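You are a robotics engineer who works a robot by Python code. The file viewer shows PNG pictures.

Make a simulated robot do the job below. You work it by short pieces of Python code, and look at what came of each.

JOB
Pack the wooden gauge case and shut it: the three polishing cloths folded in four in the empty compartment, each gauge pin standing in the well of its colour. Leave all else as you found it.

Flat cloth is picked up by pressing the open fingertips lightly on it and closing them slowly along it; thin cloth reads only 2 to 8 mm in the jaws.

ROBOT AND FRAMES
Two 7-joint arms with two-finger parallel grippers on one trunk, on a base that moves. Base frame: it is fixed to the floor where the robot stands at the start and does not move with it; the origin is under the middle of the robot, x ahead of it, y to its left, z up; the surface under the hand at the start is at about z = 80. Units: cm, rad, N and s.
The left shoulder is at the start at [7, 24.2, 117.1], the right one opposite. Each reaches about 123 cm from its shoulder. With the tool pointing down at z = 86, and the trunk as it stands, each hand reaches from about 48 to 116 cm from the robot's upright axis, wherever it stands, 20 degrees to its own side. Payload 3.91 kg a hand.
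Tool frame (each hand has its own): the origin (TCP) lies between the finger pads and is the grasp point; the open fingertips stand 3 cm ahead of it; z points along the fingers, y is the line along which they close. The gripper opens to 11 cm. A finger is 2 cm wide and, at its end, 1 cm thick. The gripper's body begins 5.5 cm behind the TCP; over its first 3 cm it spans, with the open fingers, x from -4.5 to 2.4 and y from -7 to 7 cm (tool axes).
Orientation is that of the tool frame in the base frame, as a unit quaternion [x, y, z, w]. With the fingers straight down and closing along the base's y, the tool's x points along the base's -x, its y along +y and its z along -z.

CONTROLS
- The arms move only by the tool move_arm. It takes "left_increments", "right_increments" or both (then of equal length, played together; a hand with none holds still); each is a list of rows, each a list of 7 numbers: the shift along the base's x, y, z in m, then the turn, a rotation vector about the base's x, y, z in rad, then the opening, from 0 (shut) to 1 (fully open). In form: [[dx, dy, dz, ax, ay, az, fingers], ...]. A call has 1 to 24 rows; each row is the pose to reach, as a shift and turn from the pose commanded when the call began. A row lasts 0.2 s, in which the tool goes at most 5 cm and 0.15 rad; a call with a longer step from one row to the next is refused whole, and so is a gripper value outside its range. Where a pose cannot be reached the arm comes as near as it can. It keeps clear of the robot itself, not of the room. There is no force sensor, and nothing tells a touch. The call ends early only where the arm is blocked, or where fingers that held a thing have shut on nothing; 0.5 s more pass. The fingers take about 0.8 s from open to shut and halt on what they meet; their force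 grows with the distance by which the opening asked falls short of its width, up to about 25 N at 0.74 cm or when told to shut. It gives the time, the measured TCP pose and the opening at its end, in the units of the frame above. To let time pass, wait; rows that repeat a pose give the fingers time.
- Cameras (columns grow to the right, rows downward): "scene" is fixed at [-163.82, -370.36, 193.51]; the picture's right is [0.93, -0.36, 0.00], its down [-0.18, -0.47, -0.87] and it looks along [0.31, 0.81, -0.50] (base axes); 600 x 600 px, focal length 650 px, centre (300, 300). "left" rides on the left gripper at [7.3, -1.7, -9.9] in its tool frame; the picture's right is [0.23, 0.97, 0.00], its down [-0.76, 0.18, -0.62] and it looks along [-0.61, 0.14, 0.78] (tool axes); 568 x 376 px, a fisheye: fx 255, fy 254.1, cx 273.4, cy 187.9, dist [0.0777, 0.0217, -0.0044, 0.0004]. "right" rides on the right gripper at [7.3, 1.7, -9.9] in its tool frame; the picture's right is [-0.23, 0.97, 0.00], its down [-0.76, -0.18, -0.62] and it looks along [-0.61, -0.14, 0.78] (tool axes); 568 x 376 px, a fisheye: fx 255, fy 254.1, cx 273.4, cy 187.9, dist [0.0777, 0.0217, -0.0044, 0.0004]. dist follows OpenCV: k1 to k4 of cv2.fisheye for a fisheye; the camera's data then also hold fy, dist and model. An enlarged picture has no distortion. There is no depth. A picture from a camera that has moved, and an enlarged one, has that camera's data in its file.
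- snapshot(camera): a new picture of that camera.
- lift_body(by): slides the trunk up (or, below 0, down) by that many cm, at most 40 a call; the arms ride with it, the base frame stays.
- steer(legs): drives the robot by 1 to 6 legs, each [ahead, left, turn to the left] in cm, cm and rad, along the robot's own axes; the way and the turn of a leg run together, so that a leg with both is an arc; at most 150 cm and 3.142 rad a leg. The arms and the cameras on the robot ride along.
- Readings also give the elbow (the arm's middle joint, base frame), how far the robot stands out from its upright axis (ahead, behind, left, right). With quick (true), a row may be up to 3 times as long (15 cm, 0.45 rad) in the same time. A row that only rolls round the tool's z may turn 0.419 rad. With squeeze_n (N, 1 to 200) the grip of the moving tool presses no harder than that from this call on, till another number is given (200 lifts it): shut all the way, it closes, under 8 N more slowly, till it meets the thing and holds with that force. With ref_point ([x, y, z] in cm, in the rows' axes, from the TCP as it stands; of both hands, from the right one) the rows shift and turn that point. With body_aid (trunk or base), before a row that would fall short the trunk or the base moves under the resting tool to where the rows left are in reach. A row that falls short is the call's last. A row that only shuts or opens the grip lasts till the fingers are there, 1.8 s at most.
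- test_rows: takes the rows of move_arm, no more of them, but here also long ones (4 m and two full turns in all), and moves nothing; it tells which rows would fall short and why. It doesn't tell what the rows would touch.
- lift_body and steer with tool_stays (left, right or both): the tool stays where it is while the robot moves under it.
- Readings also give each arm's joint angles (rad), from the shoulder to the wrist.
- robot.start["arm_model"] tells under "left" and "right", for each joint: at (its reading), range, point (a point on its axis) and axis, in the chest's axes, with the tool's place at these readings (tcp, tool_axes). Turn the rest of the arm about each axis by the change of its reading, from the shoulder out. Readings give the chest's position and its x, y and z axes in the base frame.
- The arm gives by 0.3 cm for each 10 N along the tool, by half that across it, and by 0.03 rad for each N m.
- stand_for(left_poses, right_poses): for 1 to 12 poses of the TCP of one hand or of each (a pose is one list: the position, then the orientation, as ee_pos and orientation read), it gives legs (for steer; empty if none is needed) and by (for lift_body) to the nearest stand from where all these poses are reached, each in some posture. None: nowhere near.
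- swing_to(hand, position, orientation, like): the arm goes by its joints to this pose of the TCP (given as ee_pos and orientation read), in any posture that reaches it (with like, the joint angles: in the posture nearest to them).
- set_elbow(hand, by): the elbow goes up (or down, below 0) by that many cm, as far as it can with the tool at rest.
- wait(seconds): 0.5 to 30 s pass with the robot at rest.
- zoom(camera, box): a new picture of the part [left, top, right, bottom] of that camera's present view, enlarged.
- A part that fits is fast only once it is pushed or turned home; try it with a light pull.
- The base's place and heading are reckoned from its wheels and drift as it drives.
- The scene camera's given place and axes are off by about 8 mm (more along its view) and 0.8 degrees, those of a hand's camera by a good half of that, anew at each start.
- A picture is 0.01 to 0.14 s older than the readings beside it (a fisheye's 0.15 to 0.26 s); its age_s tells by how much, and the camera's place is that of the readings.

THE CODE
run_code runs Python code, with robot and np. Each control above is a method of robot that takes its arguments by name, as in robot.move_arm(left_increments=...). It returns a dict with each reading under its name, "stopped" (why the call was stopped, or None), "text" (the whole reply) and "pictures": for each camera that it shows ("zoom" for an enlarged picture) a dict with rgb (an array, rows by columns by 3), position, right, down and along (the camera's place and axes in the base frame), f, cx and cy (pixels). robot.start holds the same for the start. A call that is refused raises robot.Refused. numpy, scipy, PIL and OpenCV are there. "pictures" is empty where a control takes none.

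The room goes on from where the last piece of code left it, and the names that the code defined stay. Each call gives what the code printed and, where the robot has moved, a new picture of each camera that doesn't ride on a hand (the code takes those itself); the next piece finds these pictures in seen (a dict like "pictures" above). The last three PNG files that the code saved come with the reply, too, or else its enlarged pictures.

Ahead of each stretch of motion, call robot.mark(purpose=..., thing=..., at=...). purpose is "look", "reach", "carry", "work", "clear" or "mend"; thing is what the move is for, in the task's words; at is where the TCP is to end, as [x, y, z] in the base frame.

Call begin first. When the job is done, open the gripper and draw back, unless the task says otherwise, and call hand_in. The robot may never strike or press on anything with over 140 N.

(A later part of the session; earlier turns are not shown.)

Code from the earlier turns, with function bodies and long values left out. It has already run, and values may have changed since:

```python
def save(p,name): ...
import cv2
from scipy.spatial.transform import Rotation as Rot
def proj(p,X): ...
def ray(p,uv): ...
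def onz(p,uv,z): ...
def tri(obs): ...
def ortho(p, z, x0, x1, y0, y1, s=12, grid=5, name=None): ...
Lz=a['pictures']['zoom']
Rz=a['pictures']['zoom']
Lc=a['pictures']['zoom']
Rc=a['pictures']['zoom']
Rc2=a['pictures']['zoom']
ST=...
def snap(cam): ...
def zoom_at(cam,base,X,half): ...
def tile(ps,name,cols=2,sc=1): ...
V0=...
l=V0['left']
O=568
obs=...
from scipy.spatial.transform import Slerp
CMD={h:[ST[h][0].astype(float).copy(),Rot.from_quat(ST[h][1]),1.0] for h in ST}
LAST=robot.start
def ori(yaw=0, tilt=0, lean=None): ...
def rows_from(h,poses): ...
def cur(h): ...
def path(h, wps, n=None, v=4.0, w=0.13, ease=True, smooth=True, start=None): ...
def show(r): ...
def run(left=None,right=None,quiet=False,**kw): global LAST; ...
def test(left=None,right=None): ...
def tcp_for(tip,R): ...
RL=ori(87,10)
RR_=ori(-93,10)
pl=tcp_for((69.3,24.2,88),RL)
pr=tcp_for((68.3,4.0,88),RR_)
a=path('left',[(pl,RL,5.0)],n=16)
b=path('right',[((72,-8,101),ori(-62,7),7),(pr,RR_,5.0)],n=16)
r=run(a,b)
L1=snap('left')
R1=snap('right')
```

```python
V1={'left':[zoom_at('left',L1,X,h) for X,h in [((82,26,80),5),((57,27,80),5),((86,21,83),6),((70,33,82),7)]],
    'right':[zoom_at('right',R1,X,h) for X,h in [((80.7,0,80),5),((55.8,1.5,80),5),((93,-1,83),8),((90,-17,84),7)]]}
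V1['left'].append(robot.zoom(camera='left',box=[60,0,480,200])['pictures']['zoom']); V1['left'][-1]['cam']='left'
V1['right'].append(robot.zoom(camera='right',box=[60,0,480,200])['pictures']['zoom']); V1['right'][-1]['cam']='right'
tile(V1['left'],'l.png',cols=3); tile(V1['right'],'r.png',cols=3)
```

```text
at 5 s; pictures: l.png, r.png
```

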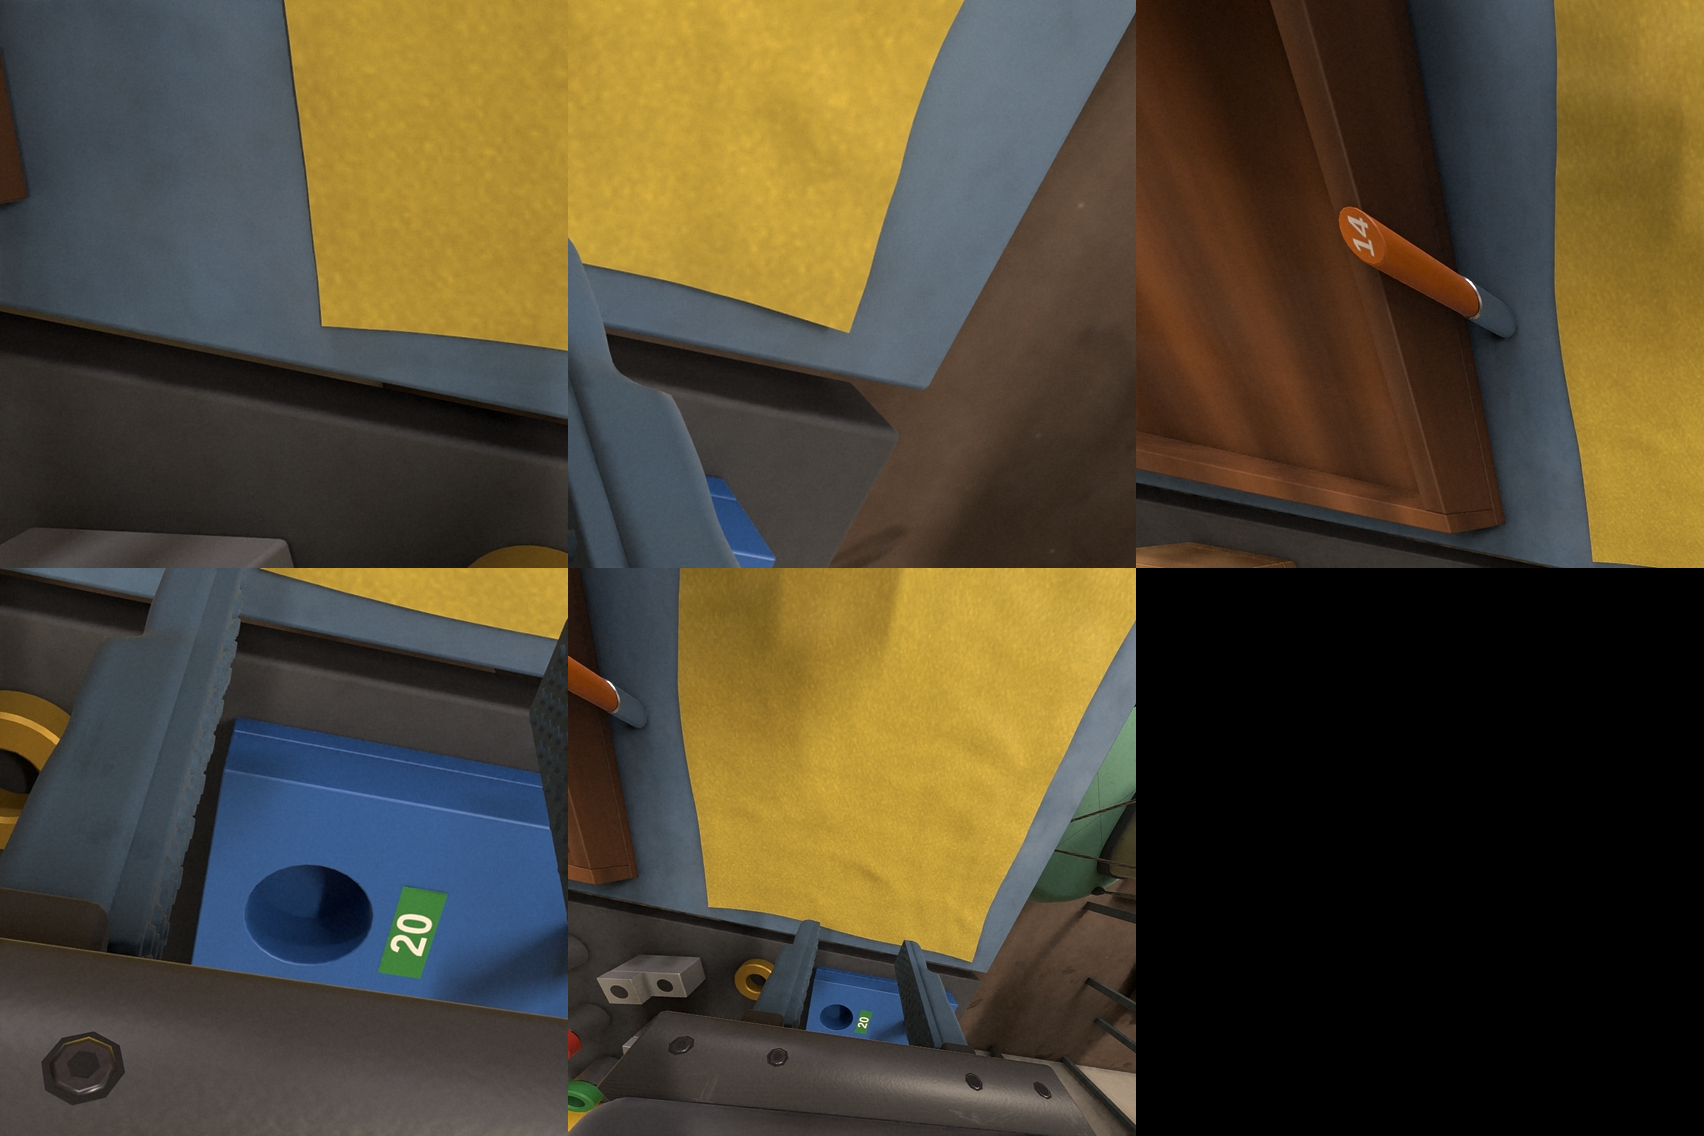

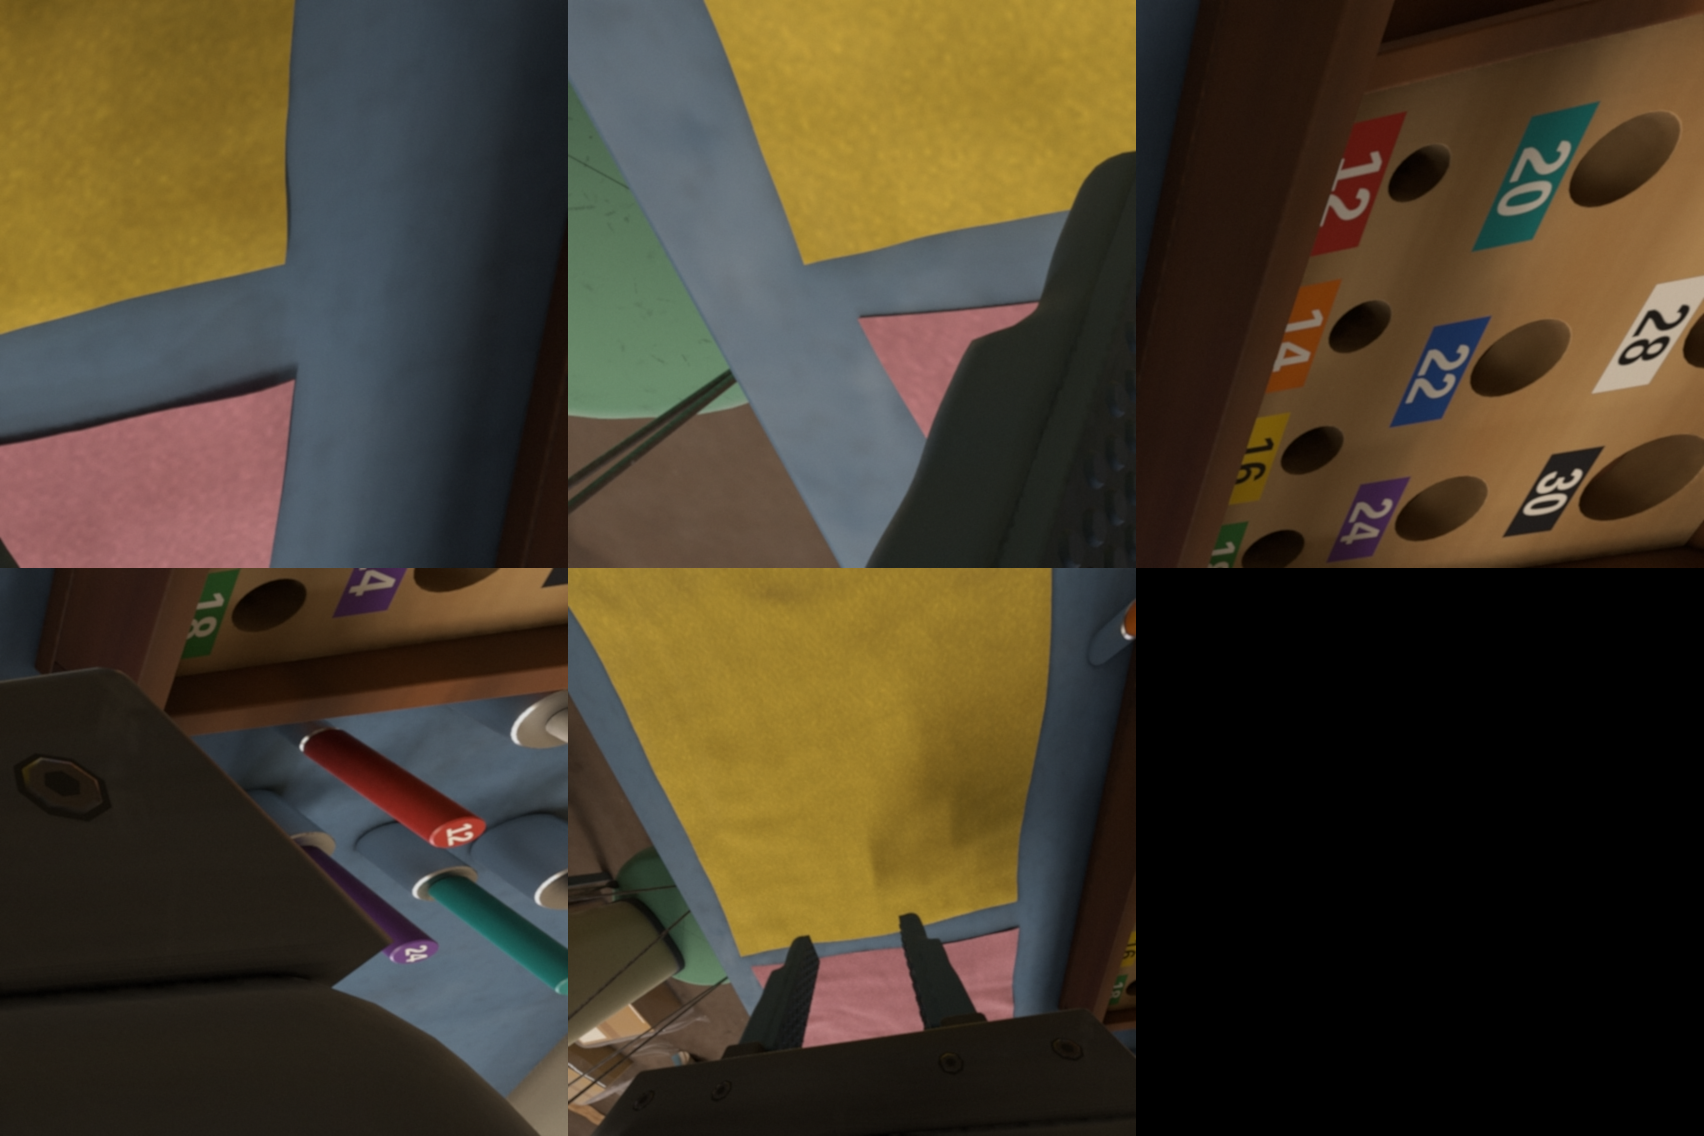

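```python
from scipy.optimize import least_squares
for q in (Lc,Lz): q['cam']='left'
for q in (Rc,Rz,Rc2): q['cam']='right'
l1=V1['left']; r1=V1['right']
del obs['caseFRtop']
def add(k,*o): obs.setdefault(k,[]).extend(o)
add('yFL',(l1[0],(322,325)),(Lc,(489,445)))
add('yNL',(l1[1],(282,333)),(Lc,(538,257)))
add('top_orange',(l1[2],(226,236)),(r[2] if False else V0['right'][2],(480,469)))
add('yFR',(r1[0],(286,264)),(V0['right'][2],(231,454))); add('pFL',(r1[0],(296,380)),(V0['right'][2],(199,465)))
add('yNR',(r1[1],(237,265)),(Lc,(311,163))); add('pNL',(r1[1],(292,318)),(Lc,(299,164)))
add('w12',(r1[2],(283,173)),(V0['right'][0],(491,156)),(V0['right'][3],(34,220)))
add('w14',(r1[2],(224,326))); add('w16',(r1[2],(176,449))); add('w20',(r1[2],(488,159)),(V0['right'][0],(394,303)))
add('w22',(r1[2],(384,358))); add('w24',(r1[2],(305,508))); add('w18',(r1[3],(269,36)))
add('top_red',(r1[3],(458,265))); add('top_purple',(r1[3],(412,383)),(V0['left'][1],(240,346)))
CAL={'left':np.zeros(6),'right':np.zeros(6)}
def fix(p,cal=None):
    c=(cal or CAL)[p['cam']]
    A=np.stack([p['right'],p['down'],p['along']],1)
    U,_,Vt=np.linalg.svd(A); A=U@Vt
    q=dict(p); q['position']=np.asarray(p['position'])+A@c[:3]
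    B=A@Rot.from_rotvec(c[3:]).as_matrix(); q['right'],q['down'],q['along']=B.T
    return q
def vkey(p): return (p['cam'],)+tuple(np.round(p['position'],2))
def BA(obs,pose_sig=(0.05,0.0015),verbose=True):
    keys=[k for k in obs if len({vkey(p) for p,uv in obs[k]})>1]
    X0=np.array([tri([(fix(p),uv) for p,uv in obs[k]])[0] for k in keys])
    vk=sorted({vkey(p) for k in keys for p,uv in obs[k]}); nv=len(vk)
    def unpack(x): return {'left':x[:6],'right':x[6:12]},x[12:12+6*nv].reshape(nv,6),x[12+6*nv:].reshape(-1,3)
    def res(x,det=False):
        cal,dv,X=unpack(x); out=[]; cache={}
        for k,Xi in zip(keys,X):
            for p,uv in obs[k]:
                if id(p) not in cache: cache[id(p)]=fix(p,{p['cam']:cal[p['cam']]+dv[vk.index(vkey(p))]})
                e=proj(cache[id(p)],Xi)-np.array(uv); out+=list(e/1.2)
                if det and np.linalg.norm(e)>2.0: print('  big',k,p['cam'],int(p['f']),e.round(1))
        for h in cal: out+=list(cal[h][:3]/0.3)+list(cal[h][3:]/0.006)
        out+=list((dv[:,:3]/pose_sig[0]).ravel())+list((dv[:,3:]/pose_sig[1]).ravel())
        return np.array(out)
    x0=np.concatenate([CAL['left'],CAL['right'],np.zeros(6*nv),X0.ravel()])
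    s=least_squares(res,x0,loss='soft_l1',f_scale=2,x_scale='jac')
    cal,dv,X=unpack(s.x); C=np.linalg.inv(s.jac.T@s.jac); sd=np.sqrt(np.diag(C))
    if verbose:
        res(s.x,True); print('rms',np.sqrt(np.mean(s.fun**2)))
        for i,h in enumerate(cal): print(h,cal[h][:3].round(2),np.degrees(cal[h][3:]).round(2),'sd',sd[6*i:6*i+3].round(2),np.degrees(sd[6*i+3:6*i+6]).round(2))
        sx=sd[12+6*nv:].reshape(-1,3)
        for k,Xi,si in zip(keys,X,sx): print(k,Xi.round(2),si.round(2))
    return {h:cal[h].copy() for h in cal},dict(zip(keys,X))
CAL,PT=BA(obs)
```

```text
big pFL right 194 [-1.1 -2.7]
rms 0.35609092439548984
left [ 0.05  0.05 -0.32] [-0.09 -0.14  0.04] sd [0.15 0.21 0.24] [0.21 0.19 0.2 ]
right [0.14 0.02 0.46] [-0.14 -0.01  0.08] sd [0.16 0.16 0.24] [0.21 0.22 0.16]
top_blue [ 84.3  -17.37  86.61] [0.1  0.1  0.28]
top_green [ 89.02 -16.66  86.59] [0.1  0.1  0.28]
top_red [ 93.12 -15.32  86.59] [0.11 0.1  0.28]
top_teal [ 99.46 -24.41  86.61] [0.14 0.12 0.3 ]
w18 [89.9  -8.71 82.98] [0.11 0.1  0.29]
w16 [90.12 -4.73 82.98] [0.11 0.09 0.29]
w14 [90.33 -0.74 82.99] [0.11 0.08 0.29]
w24 [94.71 -8.18 83.  ] [0.11 0.1  0.29]
w22 [94.99 -2.99 83.01] [0.12 0.09 0.29]
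w30 [100.29  -8.49  82.99] [0.13 0.1  0.3 ]
yFR [80.73  0.95 81.04] [0.12 0.09 0.3 ]
pFL [80.93 -1.43 81.15] [0.11 0.1  0.3 ]
pFR [ 78.55 -26.13  80.83] [0.16 0.2  0.35]
bFL [ 79.04 -27.88  80.73] [0.16 0.21 0.35]
yFL [81.61 25.88 81.18] [0.44 0.26 0.89]
yNL [56.79 27.33 81.14] [0.21 0.14 0.41]
top_orange [84.97 14.28 86.53] [0.16 0.12 0.3 ]
yNR [55.54  2.3  80.67] [0.18 0.15 0.39]
pNL [55.84  0.99 80.45] [0.18 0.16 0.4 ]
w12 [90.53  3.21 83.01] [0.13 0.08 0.3 ]
w20 [95.29  2.17 82.99] [0.13 0.08 0.3 ]
top_purple [ 94.03 -21.59  86.41] [0.23 0.28 0.33]
at 5 s; pictures: none, as the robot has not moved
```

```python
a=ortho(fix(V1['left'][4]),80.9,52,88,-2,30,s=20,grid=2); b=ortho(fix(V1['right'][4]),80.9,52,88,-2,30,s=20,grid=2)
tile([a,b],'l.png')
```

```text
at 5 s; pictures: l.png
```

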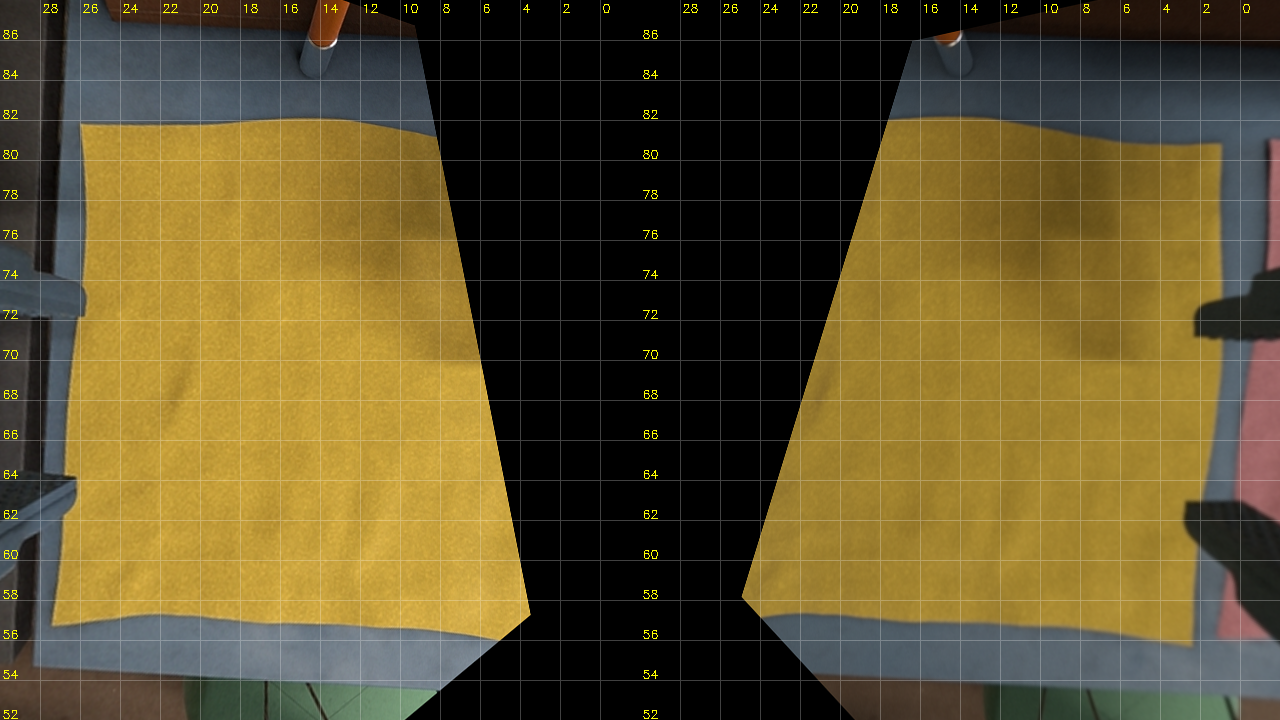

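```python
tl=np.array([69.55,23.9,81.2]); tr=np.array([68.45,4.0,81.2])
robot.mark(purpose='reach',thing='yellow polishing cloth',at=[float(v) for v in tcp_for(tl,RL)])
r=run(path('left',[(tcp_for(tl,RL),None,None)],n=5),path('right',[(tcp_for(tr,RR_),None,None)],n=5))
e0={h:r[h+'_ee_pos'][2]-CMD[h][0][2] for h in CMD}
for z in (80.8,80.5):
    tl[2]=tr[2]=z
    r=run(path('left',[(tcp_for(tl,RL),None,None)],n=1),path('right',[(tcp_for(tr,RR_),None,None)],n=1))
    if max(r[h+'_ee_pos'][2]-CMD[h][0][2]-e0[h] for h in CMD)>0.1: break
L2=snap('left'); R2=snap('right')
V2={'left':[zoom_at('left',L2,tl,6)],'right':[zoom_at('right',R2,tr,6)]}
tile([L2,R2]+V2['left']+V2['right'],'l.png')
```

```text
t 6.3 stopped None
  left [69.4  24.46 84.3 ] err [-0.18  0.04  0.15] rot [-0.1 -0.1  0.1] grip 4.9
  right [68.28  3.47 84.32] err [-0.14 -0.01  0.17] rot [-0.2  0.   0.2] grip 4.9
t 6.9 stopped None
  left [69.46 24.44 83.91] err [-0.12  0.02  0.16] rot [ 0.  -0.   0.1] grip 4.9
  right [68.28  3.5  83.85] err [-0.14  0.02  0.1 ] rot [-0.2  0.   0.2] grip 4.9
t 7.5 stopped None
  left [69.5  24.44 83.59] err [-0.08  0.02  0.14] rot [-0.1 -0.1  0.1] grip 4.9
  right [68.32  3.49 83.62] err [-0.1   0.01  0.17] rot [-0.2  0.   0.2] grip 4.9
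at 8 s; pictures: scene, l.png
```

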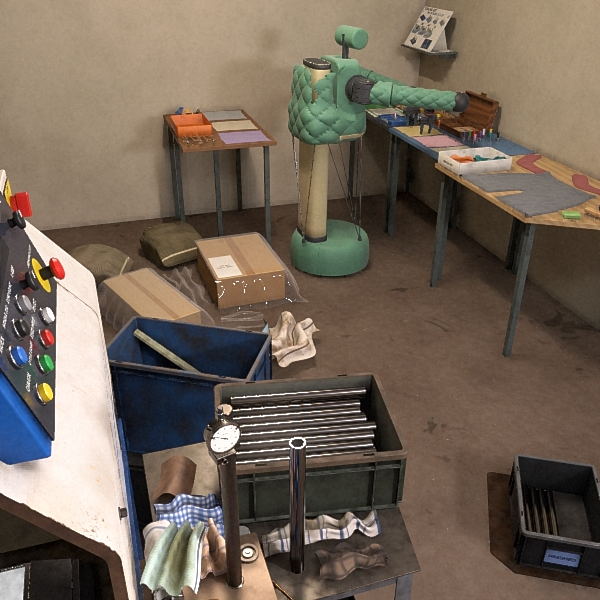

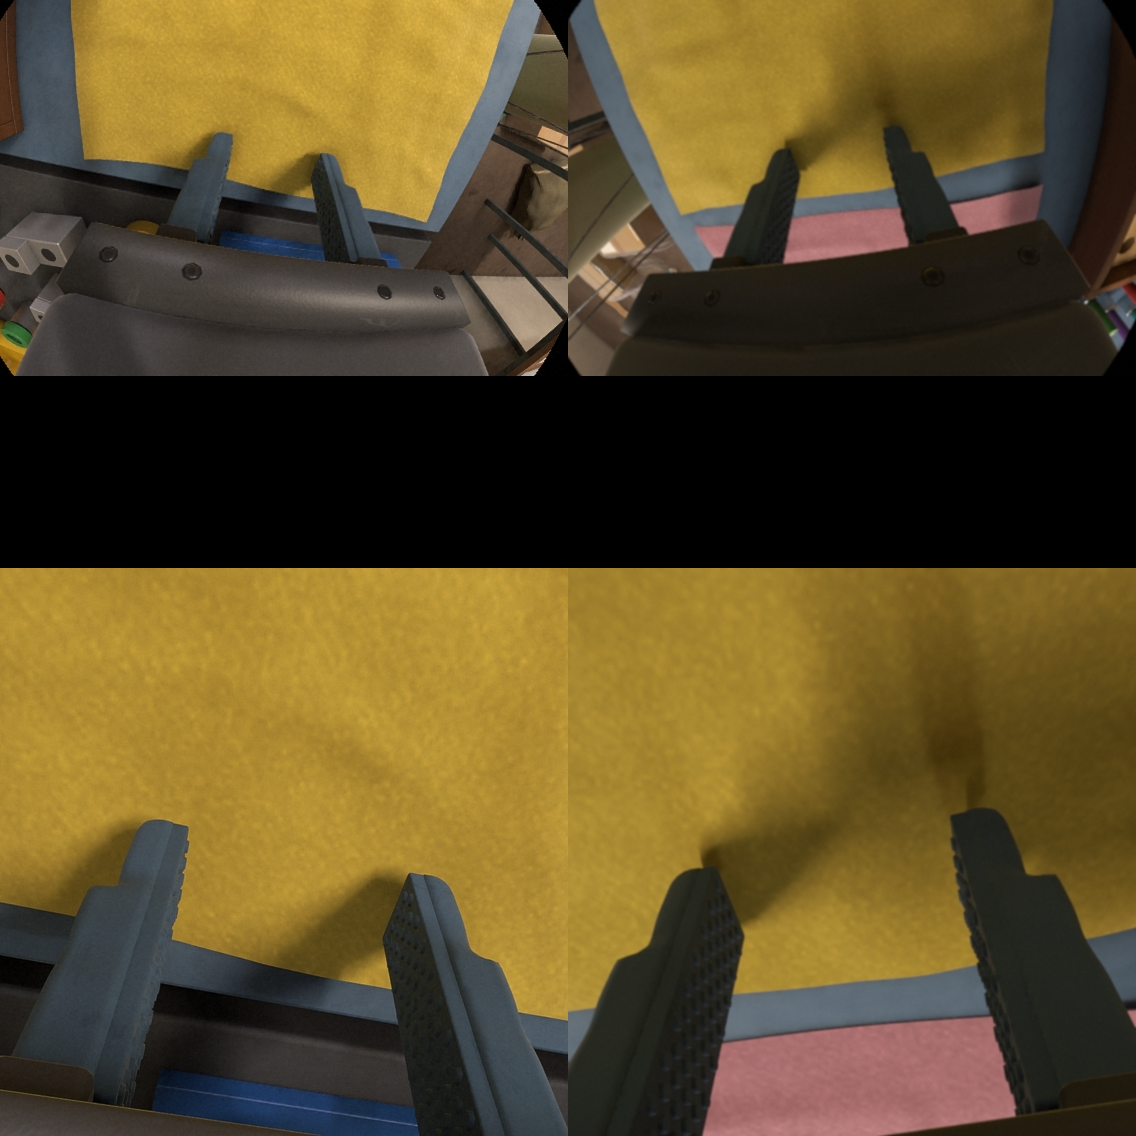

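```python
for z in (80.25,80.0):
    tl[2]=tr[2]=z
    r=run(path('left',[(tcp_for(tl,RL),None,None)],n=1),path('right',[(tcp_for(tr,RR_),None,None)],n=1))
    if min(r[h+'_ee_pos'][2]-CMD[h][0][2]-e0[h] for h in CMD)>0.08: break
L3=snap('left'); R3=snap('right')
V3={'left':[zoom_at('left',L3,tl,4)],'right':[zoom_at('right',R3,tr,4)]}
tile(V3['left']+V3['right'],'l.png')
```

```text
t 8.0 stopped None
  left [69.45 24.46 83.31] err [-0.13  0.04  0.11] rot [-0.1 -0.1  0.1] grip 4.9
  right [68.28  3.51 83.38] err [-0.14  0.03  0.18] rot [-0.2  0.   0.2] grip 4.9
t 8.4 stopped None
  left [69.39 24.4  83.23] err [-0.19 -0.02  0.28] rot [-0.1 -0.1  0.1] grip 4.9
  right [68.25  3.53 83.26] err [-0.17  0.05  0.31] rot [-0.1 -0.1  0.1] grip 4.9
at 8 s; pictures: scene, l.png
```

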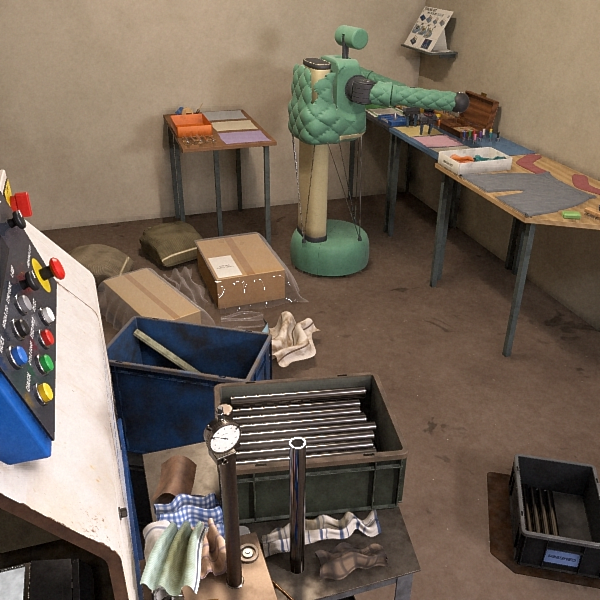

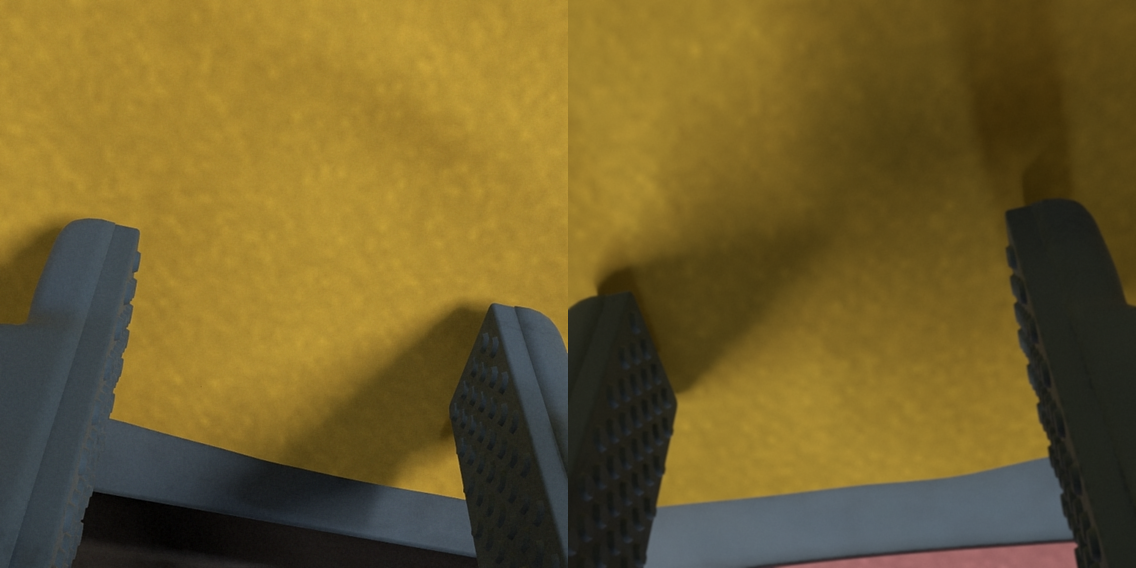

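```python
robot.mark(purpose='work',thing='yellow polishing cloth',at=[float(v) for v in CMD['left'][0]])
def closing(h,gs):
    p,R,g=cur(h); return [(p,R,x) for x in gs]
gs=[4.3,3.6,2.9,2.2,1.5,0.8,0,0]
r=run(closing('left',gs),closing('right',gs))
L4=snap('left'); R4=snap('right')
V4={'left':[zoom_at('left',L4,tl,9)],'right':[zoom_at('right',R4,tr,9)]}
tile([L4,R4]+V4['left']+V4['right'],'l.png')
```

```text
t 11.8 stopped None
  left [69.41 24.4  83.23] err [-0.17 -0.02  0.28] rot [-0.1  0.1 -0.1] grip 0.19
  right [68.26  3.53 83.26] err [-0.16  0.05  0.31] rot [-0.3  0.   0.2] grip 0.21
at 12 s; pictures: scene, l.png
```

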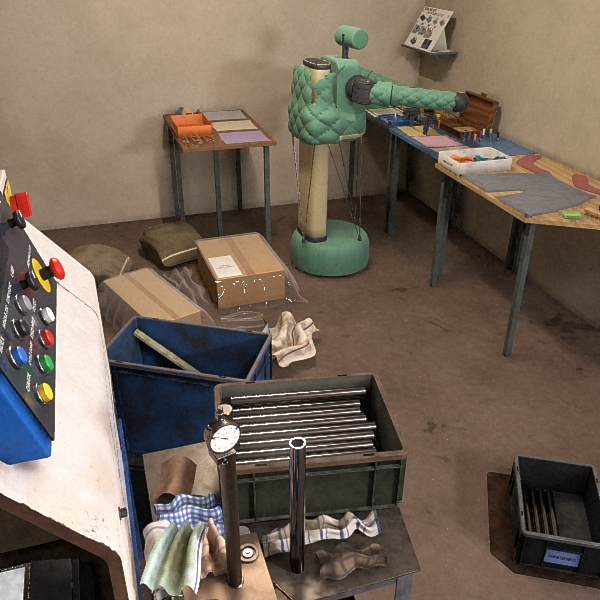

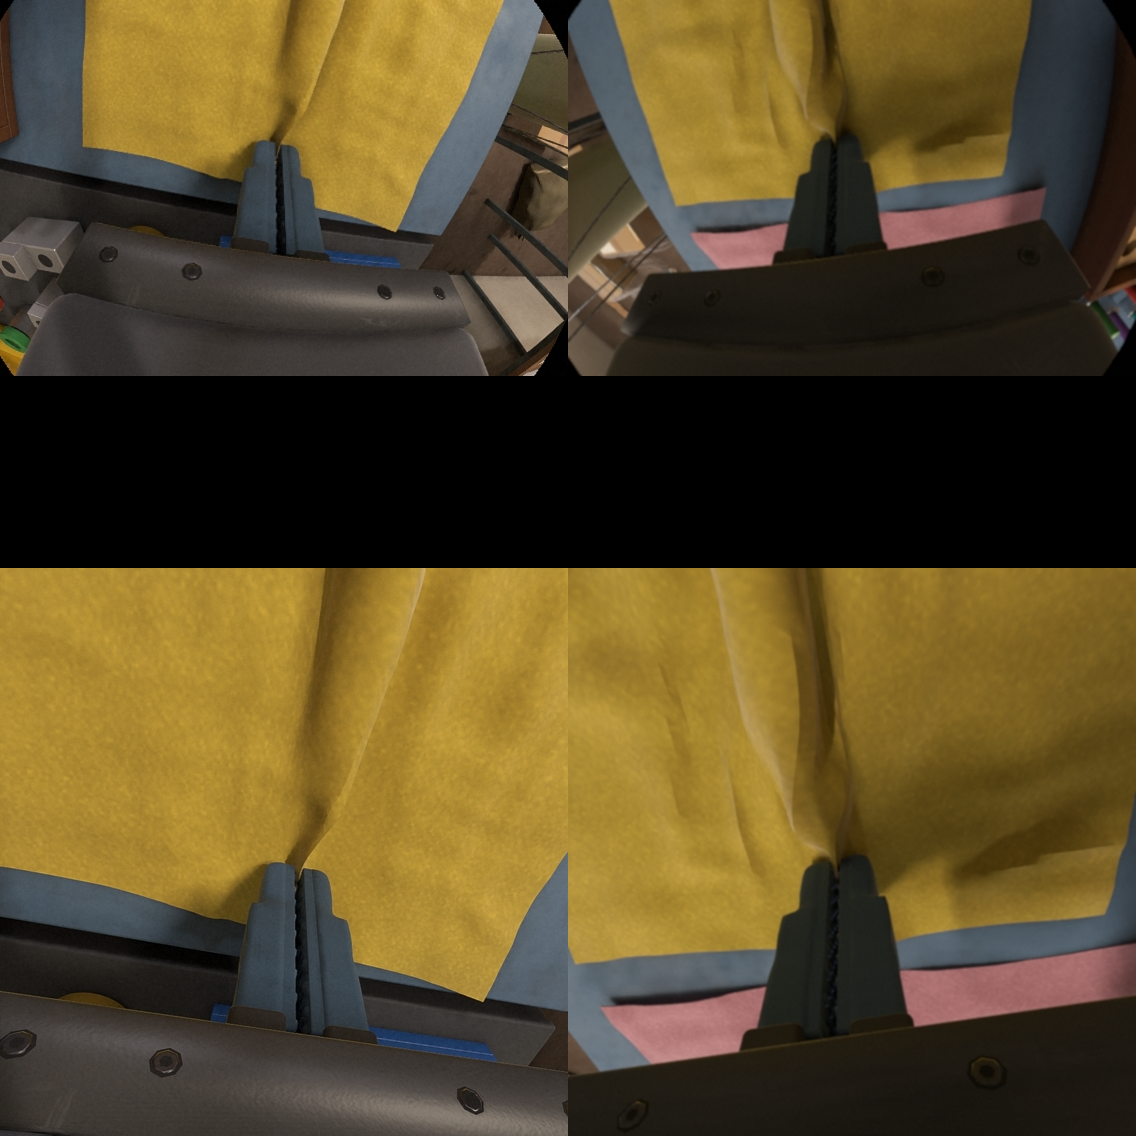

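```python
def wide(cam,box=[60,0,480,200]):
    p=robot.zoom(camera=cam,box=box)['pictures']['zoom']; p['cam']=cam; return p
wl=wide('left'); wr=wide('right')
a=ortho(fix(wl),80.4,52,88,-2,30,s=20,grid=2); b=ortho(fix(wr),80.4,52,88,-2,30,s=20,grid=2)
tile([a,b],'l.png')
a=robot.zoom(camera='scene',box=[385,105,455,155]); save(a['pictures']['zoom'],'z.png')
```

```text
at 12 s; pictures: l.png, z.png
```

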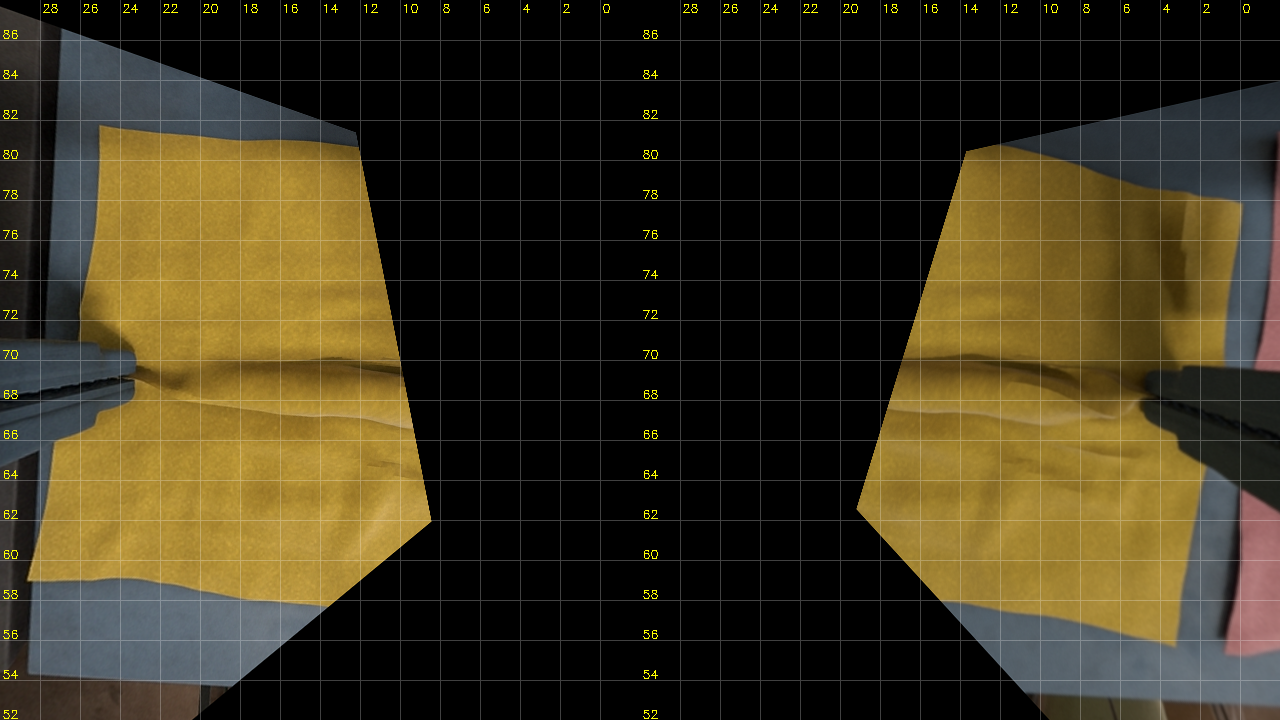

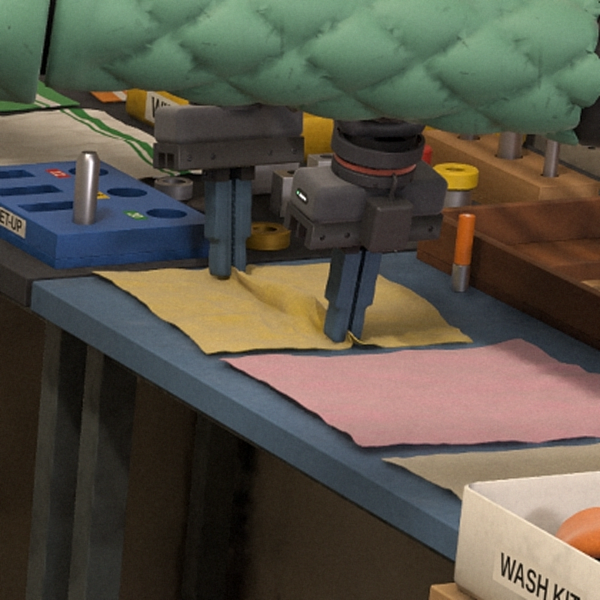

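```python
COL={'yellow':lambda h,s,v:(h>17)&(h<32)&(s>140)&(v>50),
     'pink':lambda h,s,v:((h<8)|(h>165))&(s>45)&(s<150)&(v>60),
     'beige':lambda h,s,v:(h>12)&(h<30)&(s>35)&(s<135)&(v>70)}
def cmask(im,col):
    hsv=cv2.cvtColor(im,cv2.COLOR_RGB2HSV).astype(int)
    m=COL[col](hsv[...,0],hsv[...,1],hsv[...,2]).astype('uint8')
    return cv2.morphologyEx(m,cv2.MORPH_OPEN,np.ones((3,3),'uint8'))
def xedges(p,col,y,z=80.3,x0=50,x1=85):
    im=ortho(fix(p),z,x0,x1,y-0.5,y+0.5,s=20,grid=0); m=cmask(im,col).mean(1)>0.5
    i=np.where(m)[0]
    return round(x1-(i[-1]+1)/20,2),round(x1-i[0]/20,2)
def report(col,views=None):
    out={}
    for h,sg in(('left',-1),('right',1)):
        p=views[h] if views else wide(h)
        P=np.array(LAST[h+'_ee_pos']); R=Rot.from_quat(LAST[h+'_orientation']); tip=P+3*R.as_matrix()[:,2]
        n,f=xedges(p,col,tip[1]+sg*0.5)
        print(h,'near',n,'far',f,'tip',tip.round(2),'near len %.2f far len %.2f'%(tip[0]-n,f-tip[0]),'grip',LAST[h+'_grip_width'])
        out[h]=(p,n,f,tip)
    return out
for h,y in(('left',23.4),('right',4.5)): print('before',xedges(V1[h][4],'yellow',y),xedges({'left':L3,'right':R3}[h],'yellow',y))
o=report('yellow',{'left':wl,'right':wr})
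robot.mark(purpose='mend',thing='yellow polishing cloth',at=[float(v) for v in CMD['left'][0]])
gs=[0.8,1.4,2.0]
r=run(closing('left',gs),closing('right',gs))
o=report('yellow')
a=ortho(fix(o['left'][0]),80.3,52,88,-2,30,s=20,grid=2); b=ortho(fix(o['right'][0]),80.3,52,88,-2,30,s=20,grid=2)
tile([a,b],'l.png')
tile([zoom_at('left',L4,tl,5),zoom_at('right',R4,tr,5)],'r.png')
```

```text
before (np.float64(56.95), np.float64(82.0)) (np.float64(56.85), np.float64(81.95))
before (np.float64(55.75), np.float64(81.0)) (np.float64(55.7), np.float64(81.0))
left near 59.1 far 81.5 tip [69.37 23.87 80.28] near len 10.27 far len 12.13 grip 0.19
right near 56.05 far 78.6 tip [68.29  4.03 80.3 ] near len 12.24 far len 10.31 grip 0.21
t 17.8 stopped None
  left [69.41 24.41 83.23] err [-0.17 -0.01  0.28] rot [-0.3 -0.  -0.1] grip 1.95
  right [68.26  3.45 83.26] err [-0.16 -0.03  0.31] rot [ 0.1 -0.1  0.1] grip 2.02
left near 58.2 far 82.45 tip [69.38 23.87 80.28] near len 11.18 far len 13.07 grip 1.95
right near 55.1 far 79.8 tip [68.29  3.97 80.31] near len 13.19 far len 11.51 grip 2.02
at 18 s; pictures: scene, l.png, r.png
```

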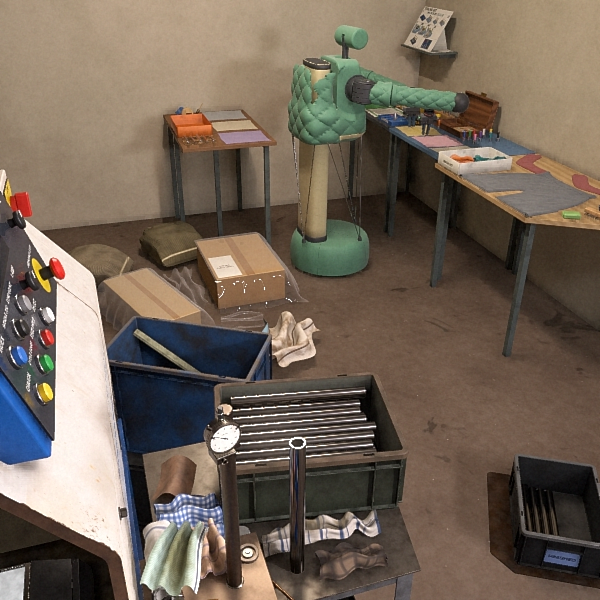

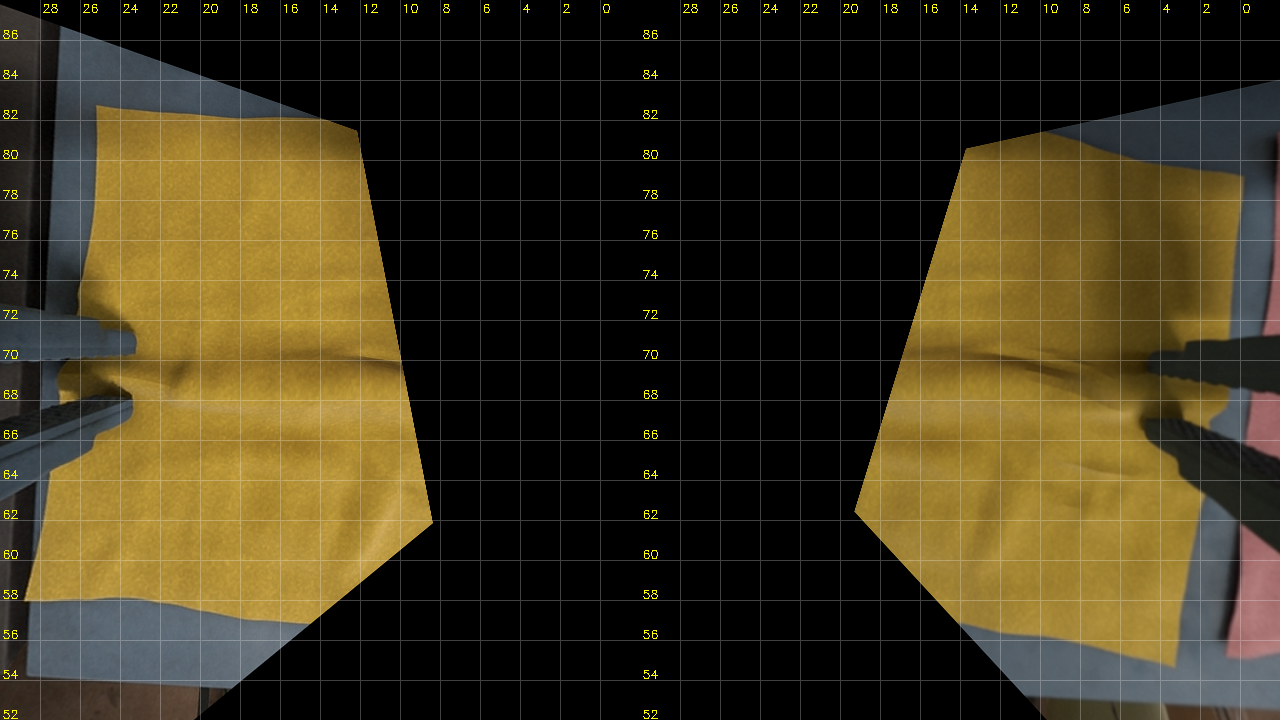

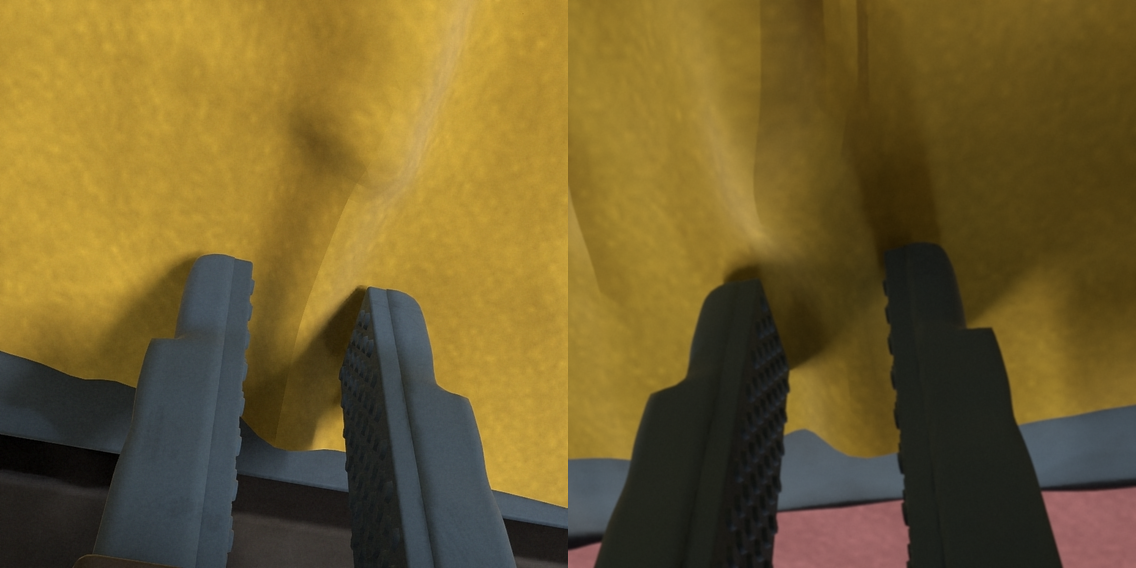

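```python
RL=ori(82.5,10); RR_=ori(-97.5,10)
tl=np.array([70.33+0.15,24.1,80.0]); tr=np.array([67.45+0.15,4.0,80.0])
robot.mark(purpose='mend',thing='yellow polishing cloth',at=[float(v) for v in tcp_for(tl,RL)])
def reseat(h,t,R,w):
    p,R0,g=cur(h); e=tcp_for(t,R); up=np.array([0,0,1.0])
    S=Slerp([0,1],Rot.concatenate([R0,R]))
    return [(p+up*1.2,R0,g),((p+e)/2+up*1.5,S(0.5),(g+w)/2),(e+up*1.4,R,w),(e+up*0.9,R,w),(e+up*0.35,R,w),(e,R,w)]
r=run(reseat('left',tl,RL,4.8),reseat('right',tr,RR_,4.8))
o=report('yellow')
```

```text
t 19.4 stopped None
  left [70.38 24.63 83.23] err [-0.17  0.01  0.28] rot [0.  0.1 0.2] grip 4.77
  right [67.4   3.48 83.26] err [-0.13 -0.    0.31] rot [-0.1 -0.   0.2] grip 4.82
left near 58.15 far 82.4 tip [70.31 24.11 80.28] near len 12.16 far len 12.09 grip 4.77
right near 55.2 far 79.9 tip [67.47  3.99 80.3 ] near len 12.27 far len 12.43 grip 4.82
at 19 s; pictures: scene, 071_zoom.png, 072_zoom.png
```

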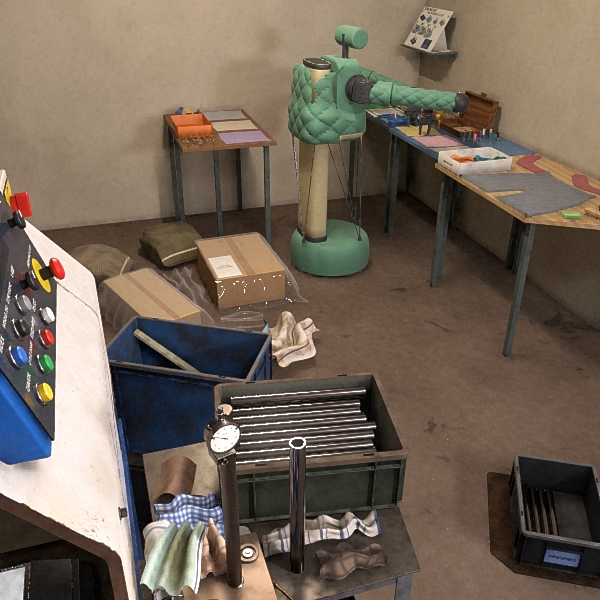

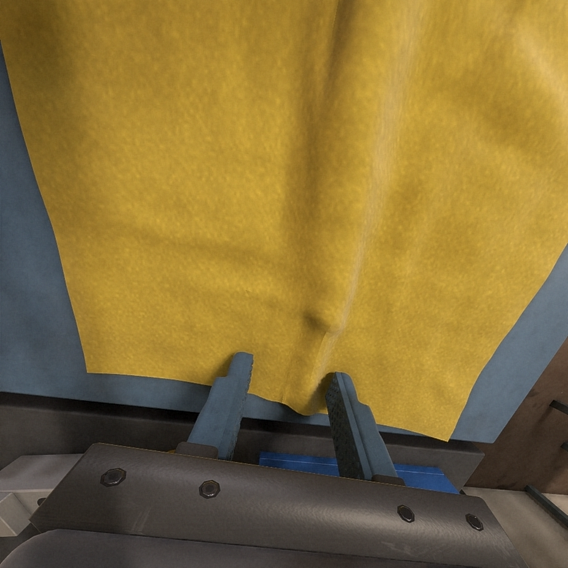

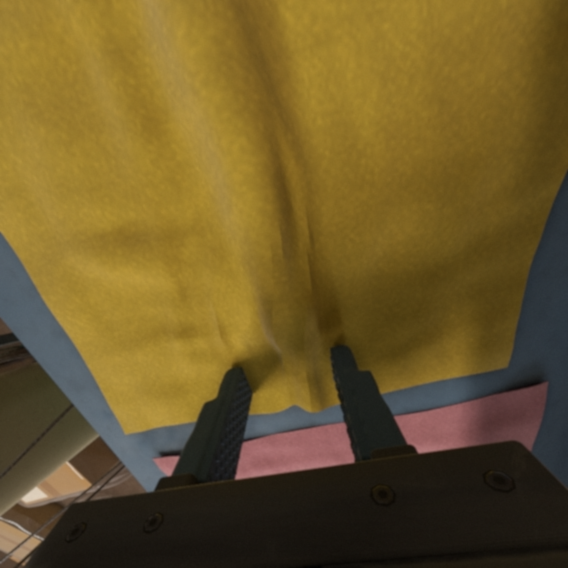

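```python
robot.mark(purpose='work',thing='yellow polishing cloth',at=[float(v) for v in CMD['left'][0]])
gs=[4.4,4.0,3.6,3.2]
r=run(closing('left',gs),closing('right',gs)); o=report('yellow')
mm=[(o[h][2]-o[h][3][0])-(o[h][3][0]-o[h][1]) for h in o]; print(mm)
if max(abs(m) for m in mm)<0.7:
    gs=[2.6,2.0,1.4,0.7,0]
    r=run(closing('left',gs),closing('right',gs)); o=report('yellow')
a=ortho(fix(o['left'][0]),80.3,52,88,-2,30,s=20,grid=2); b=ortho(fix(o['right'][0]),80.3,52,88,-2,30,s=20,grid=2)
tile([a,b],'l.png')
tile([zoom_at('left',snap('left'),tl,6),zoom_at('right',snap('right'),tr,6)],'r.png')
```

```text
t 21.1 stopped None
  left [70.42 24.66 83.23] err [-0.13  0.04  0.28] rot [-0.2  0.1  0.2] grip 3.1
  right [67.41  3.49 83.25] err [-0.12  0.01  0.3 ] rot [ 0.1 -0.2  0.1] grip 3.15
left near 59.0 far 81.6 tip [70.35 24.14 80.28] near len 11.35 far len 11.25 grip 3.1
right near 56.05 far 79.1 tip [67.49  4.01 80.3 ] near len 11.44 far len 11.61 grip 3.15
[np.float64(-0.09662202433020184), np.float64(0.17782724040959863)]
t 23.3 stopped None
  left [70.41 24.63 83.23] err [-0.14  0.01  0.28] rot [-0.2  0.1  0.1] grip 0.26
  right [67.43  3.52 83.25] err [-0.1   0.04  0.3 ] rot [-0.2 -0.1  0.1] grip 0.21
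left near 60.25 far 80.15 tip [70.34 24.11 80.28] near len 10.09 far len 9.81 grip 0.26
right near 56.25 far 77.75 tip [67.5   4.03 80.29] near len 11.25 far len 10.25 grip 0.21
at 23 s; pictures: scene, l.png, r.png
```

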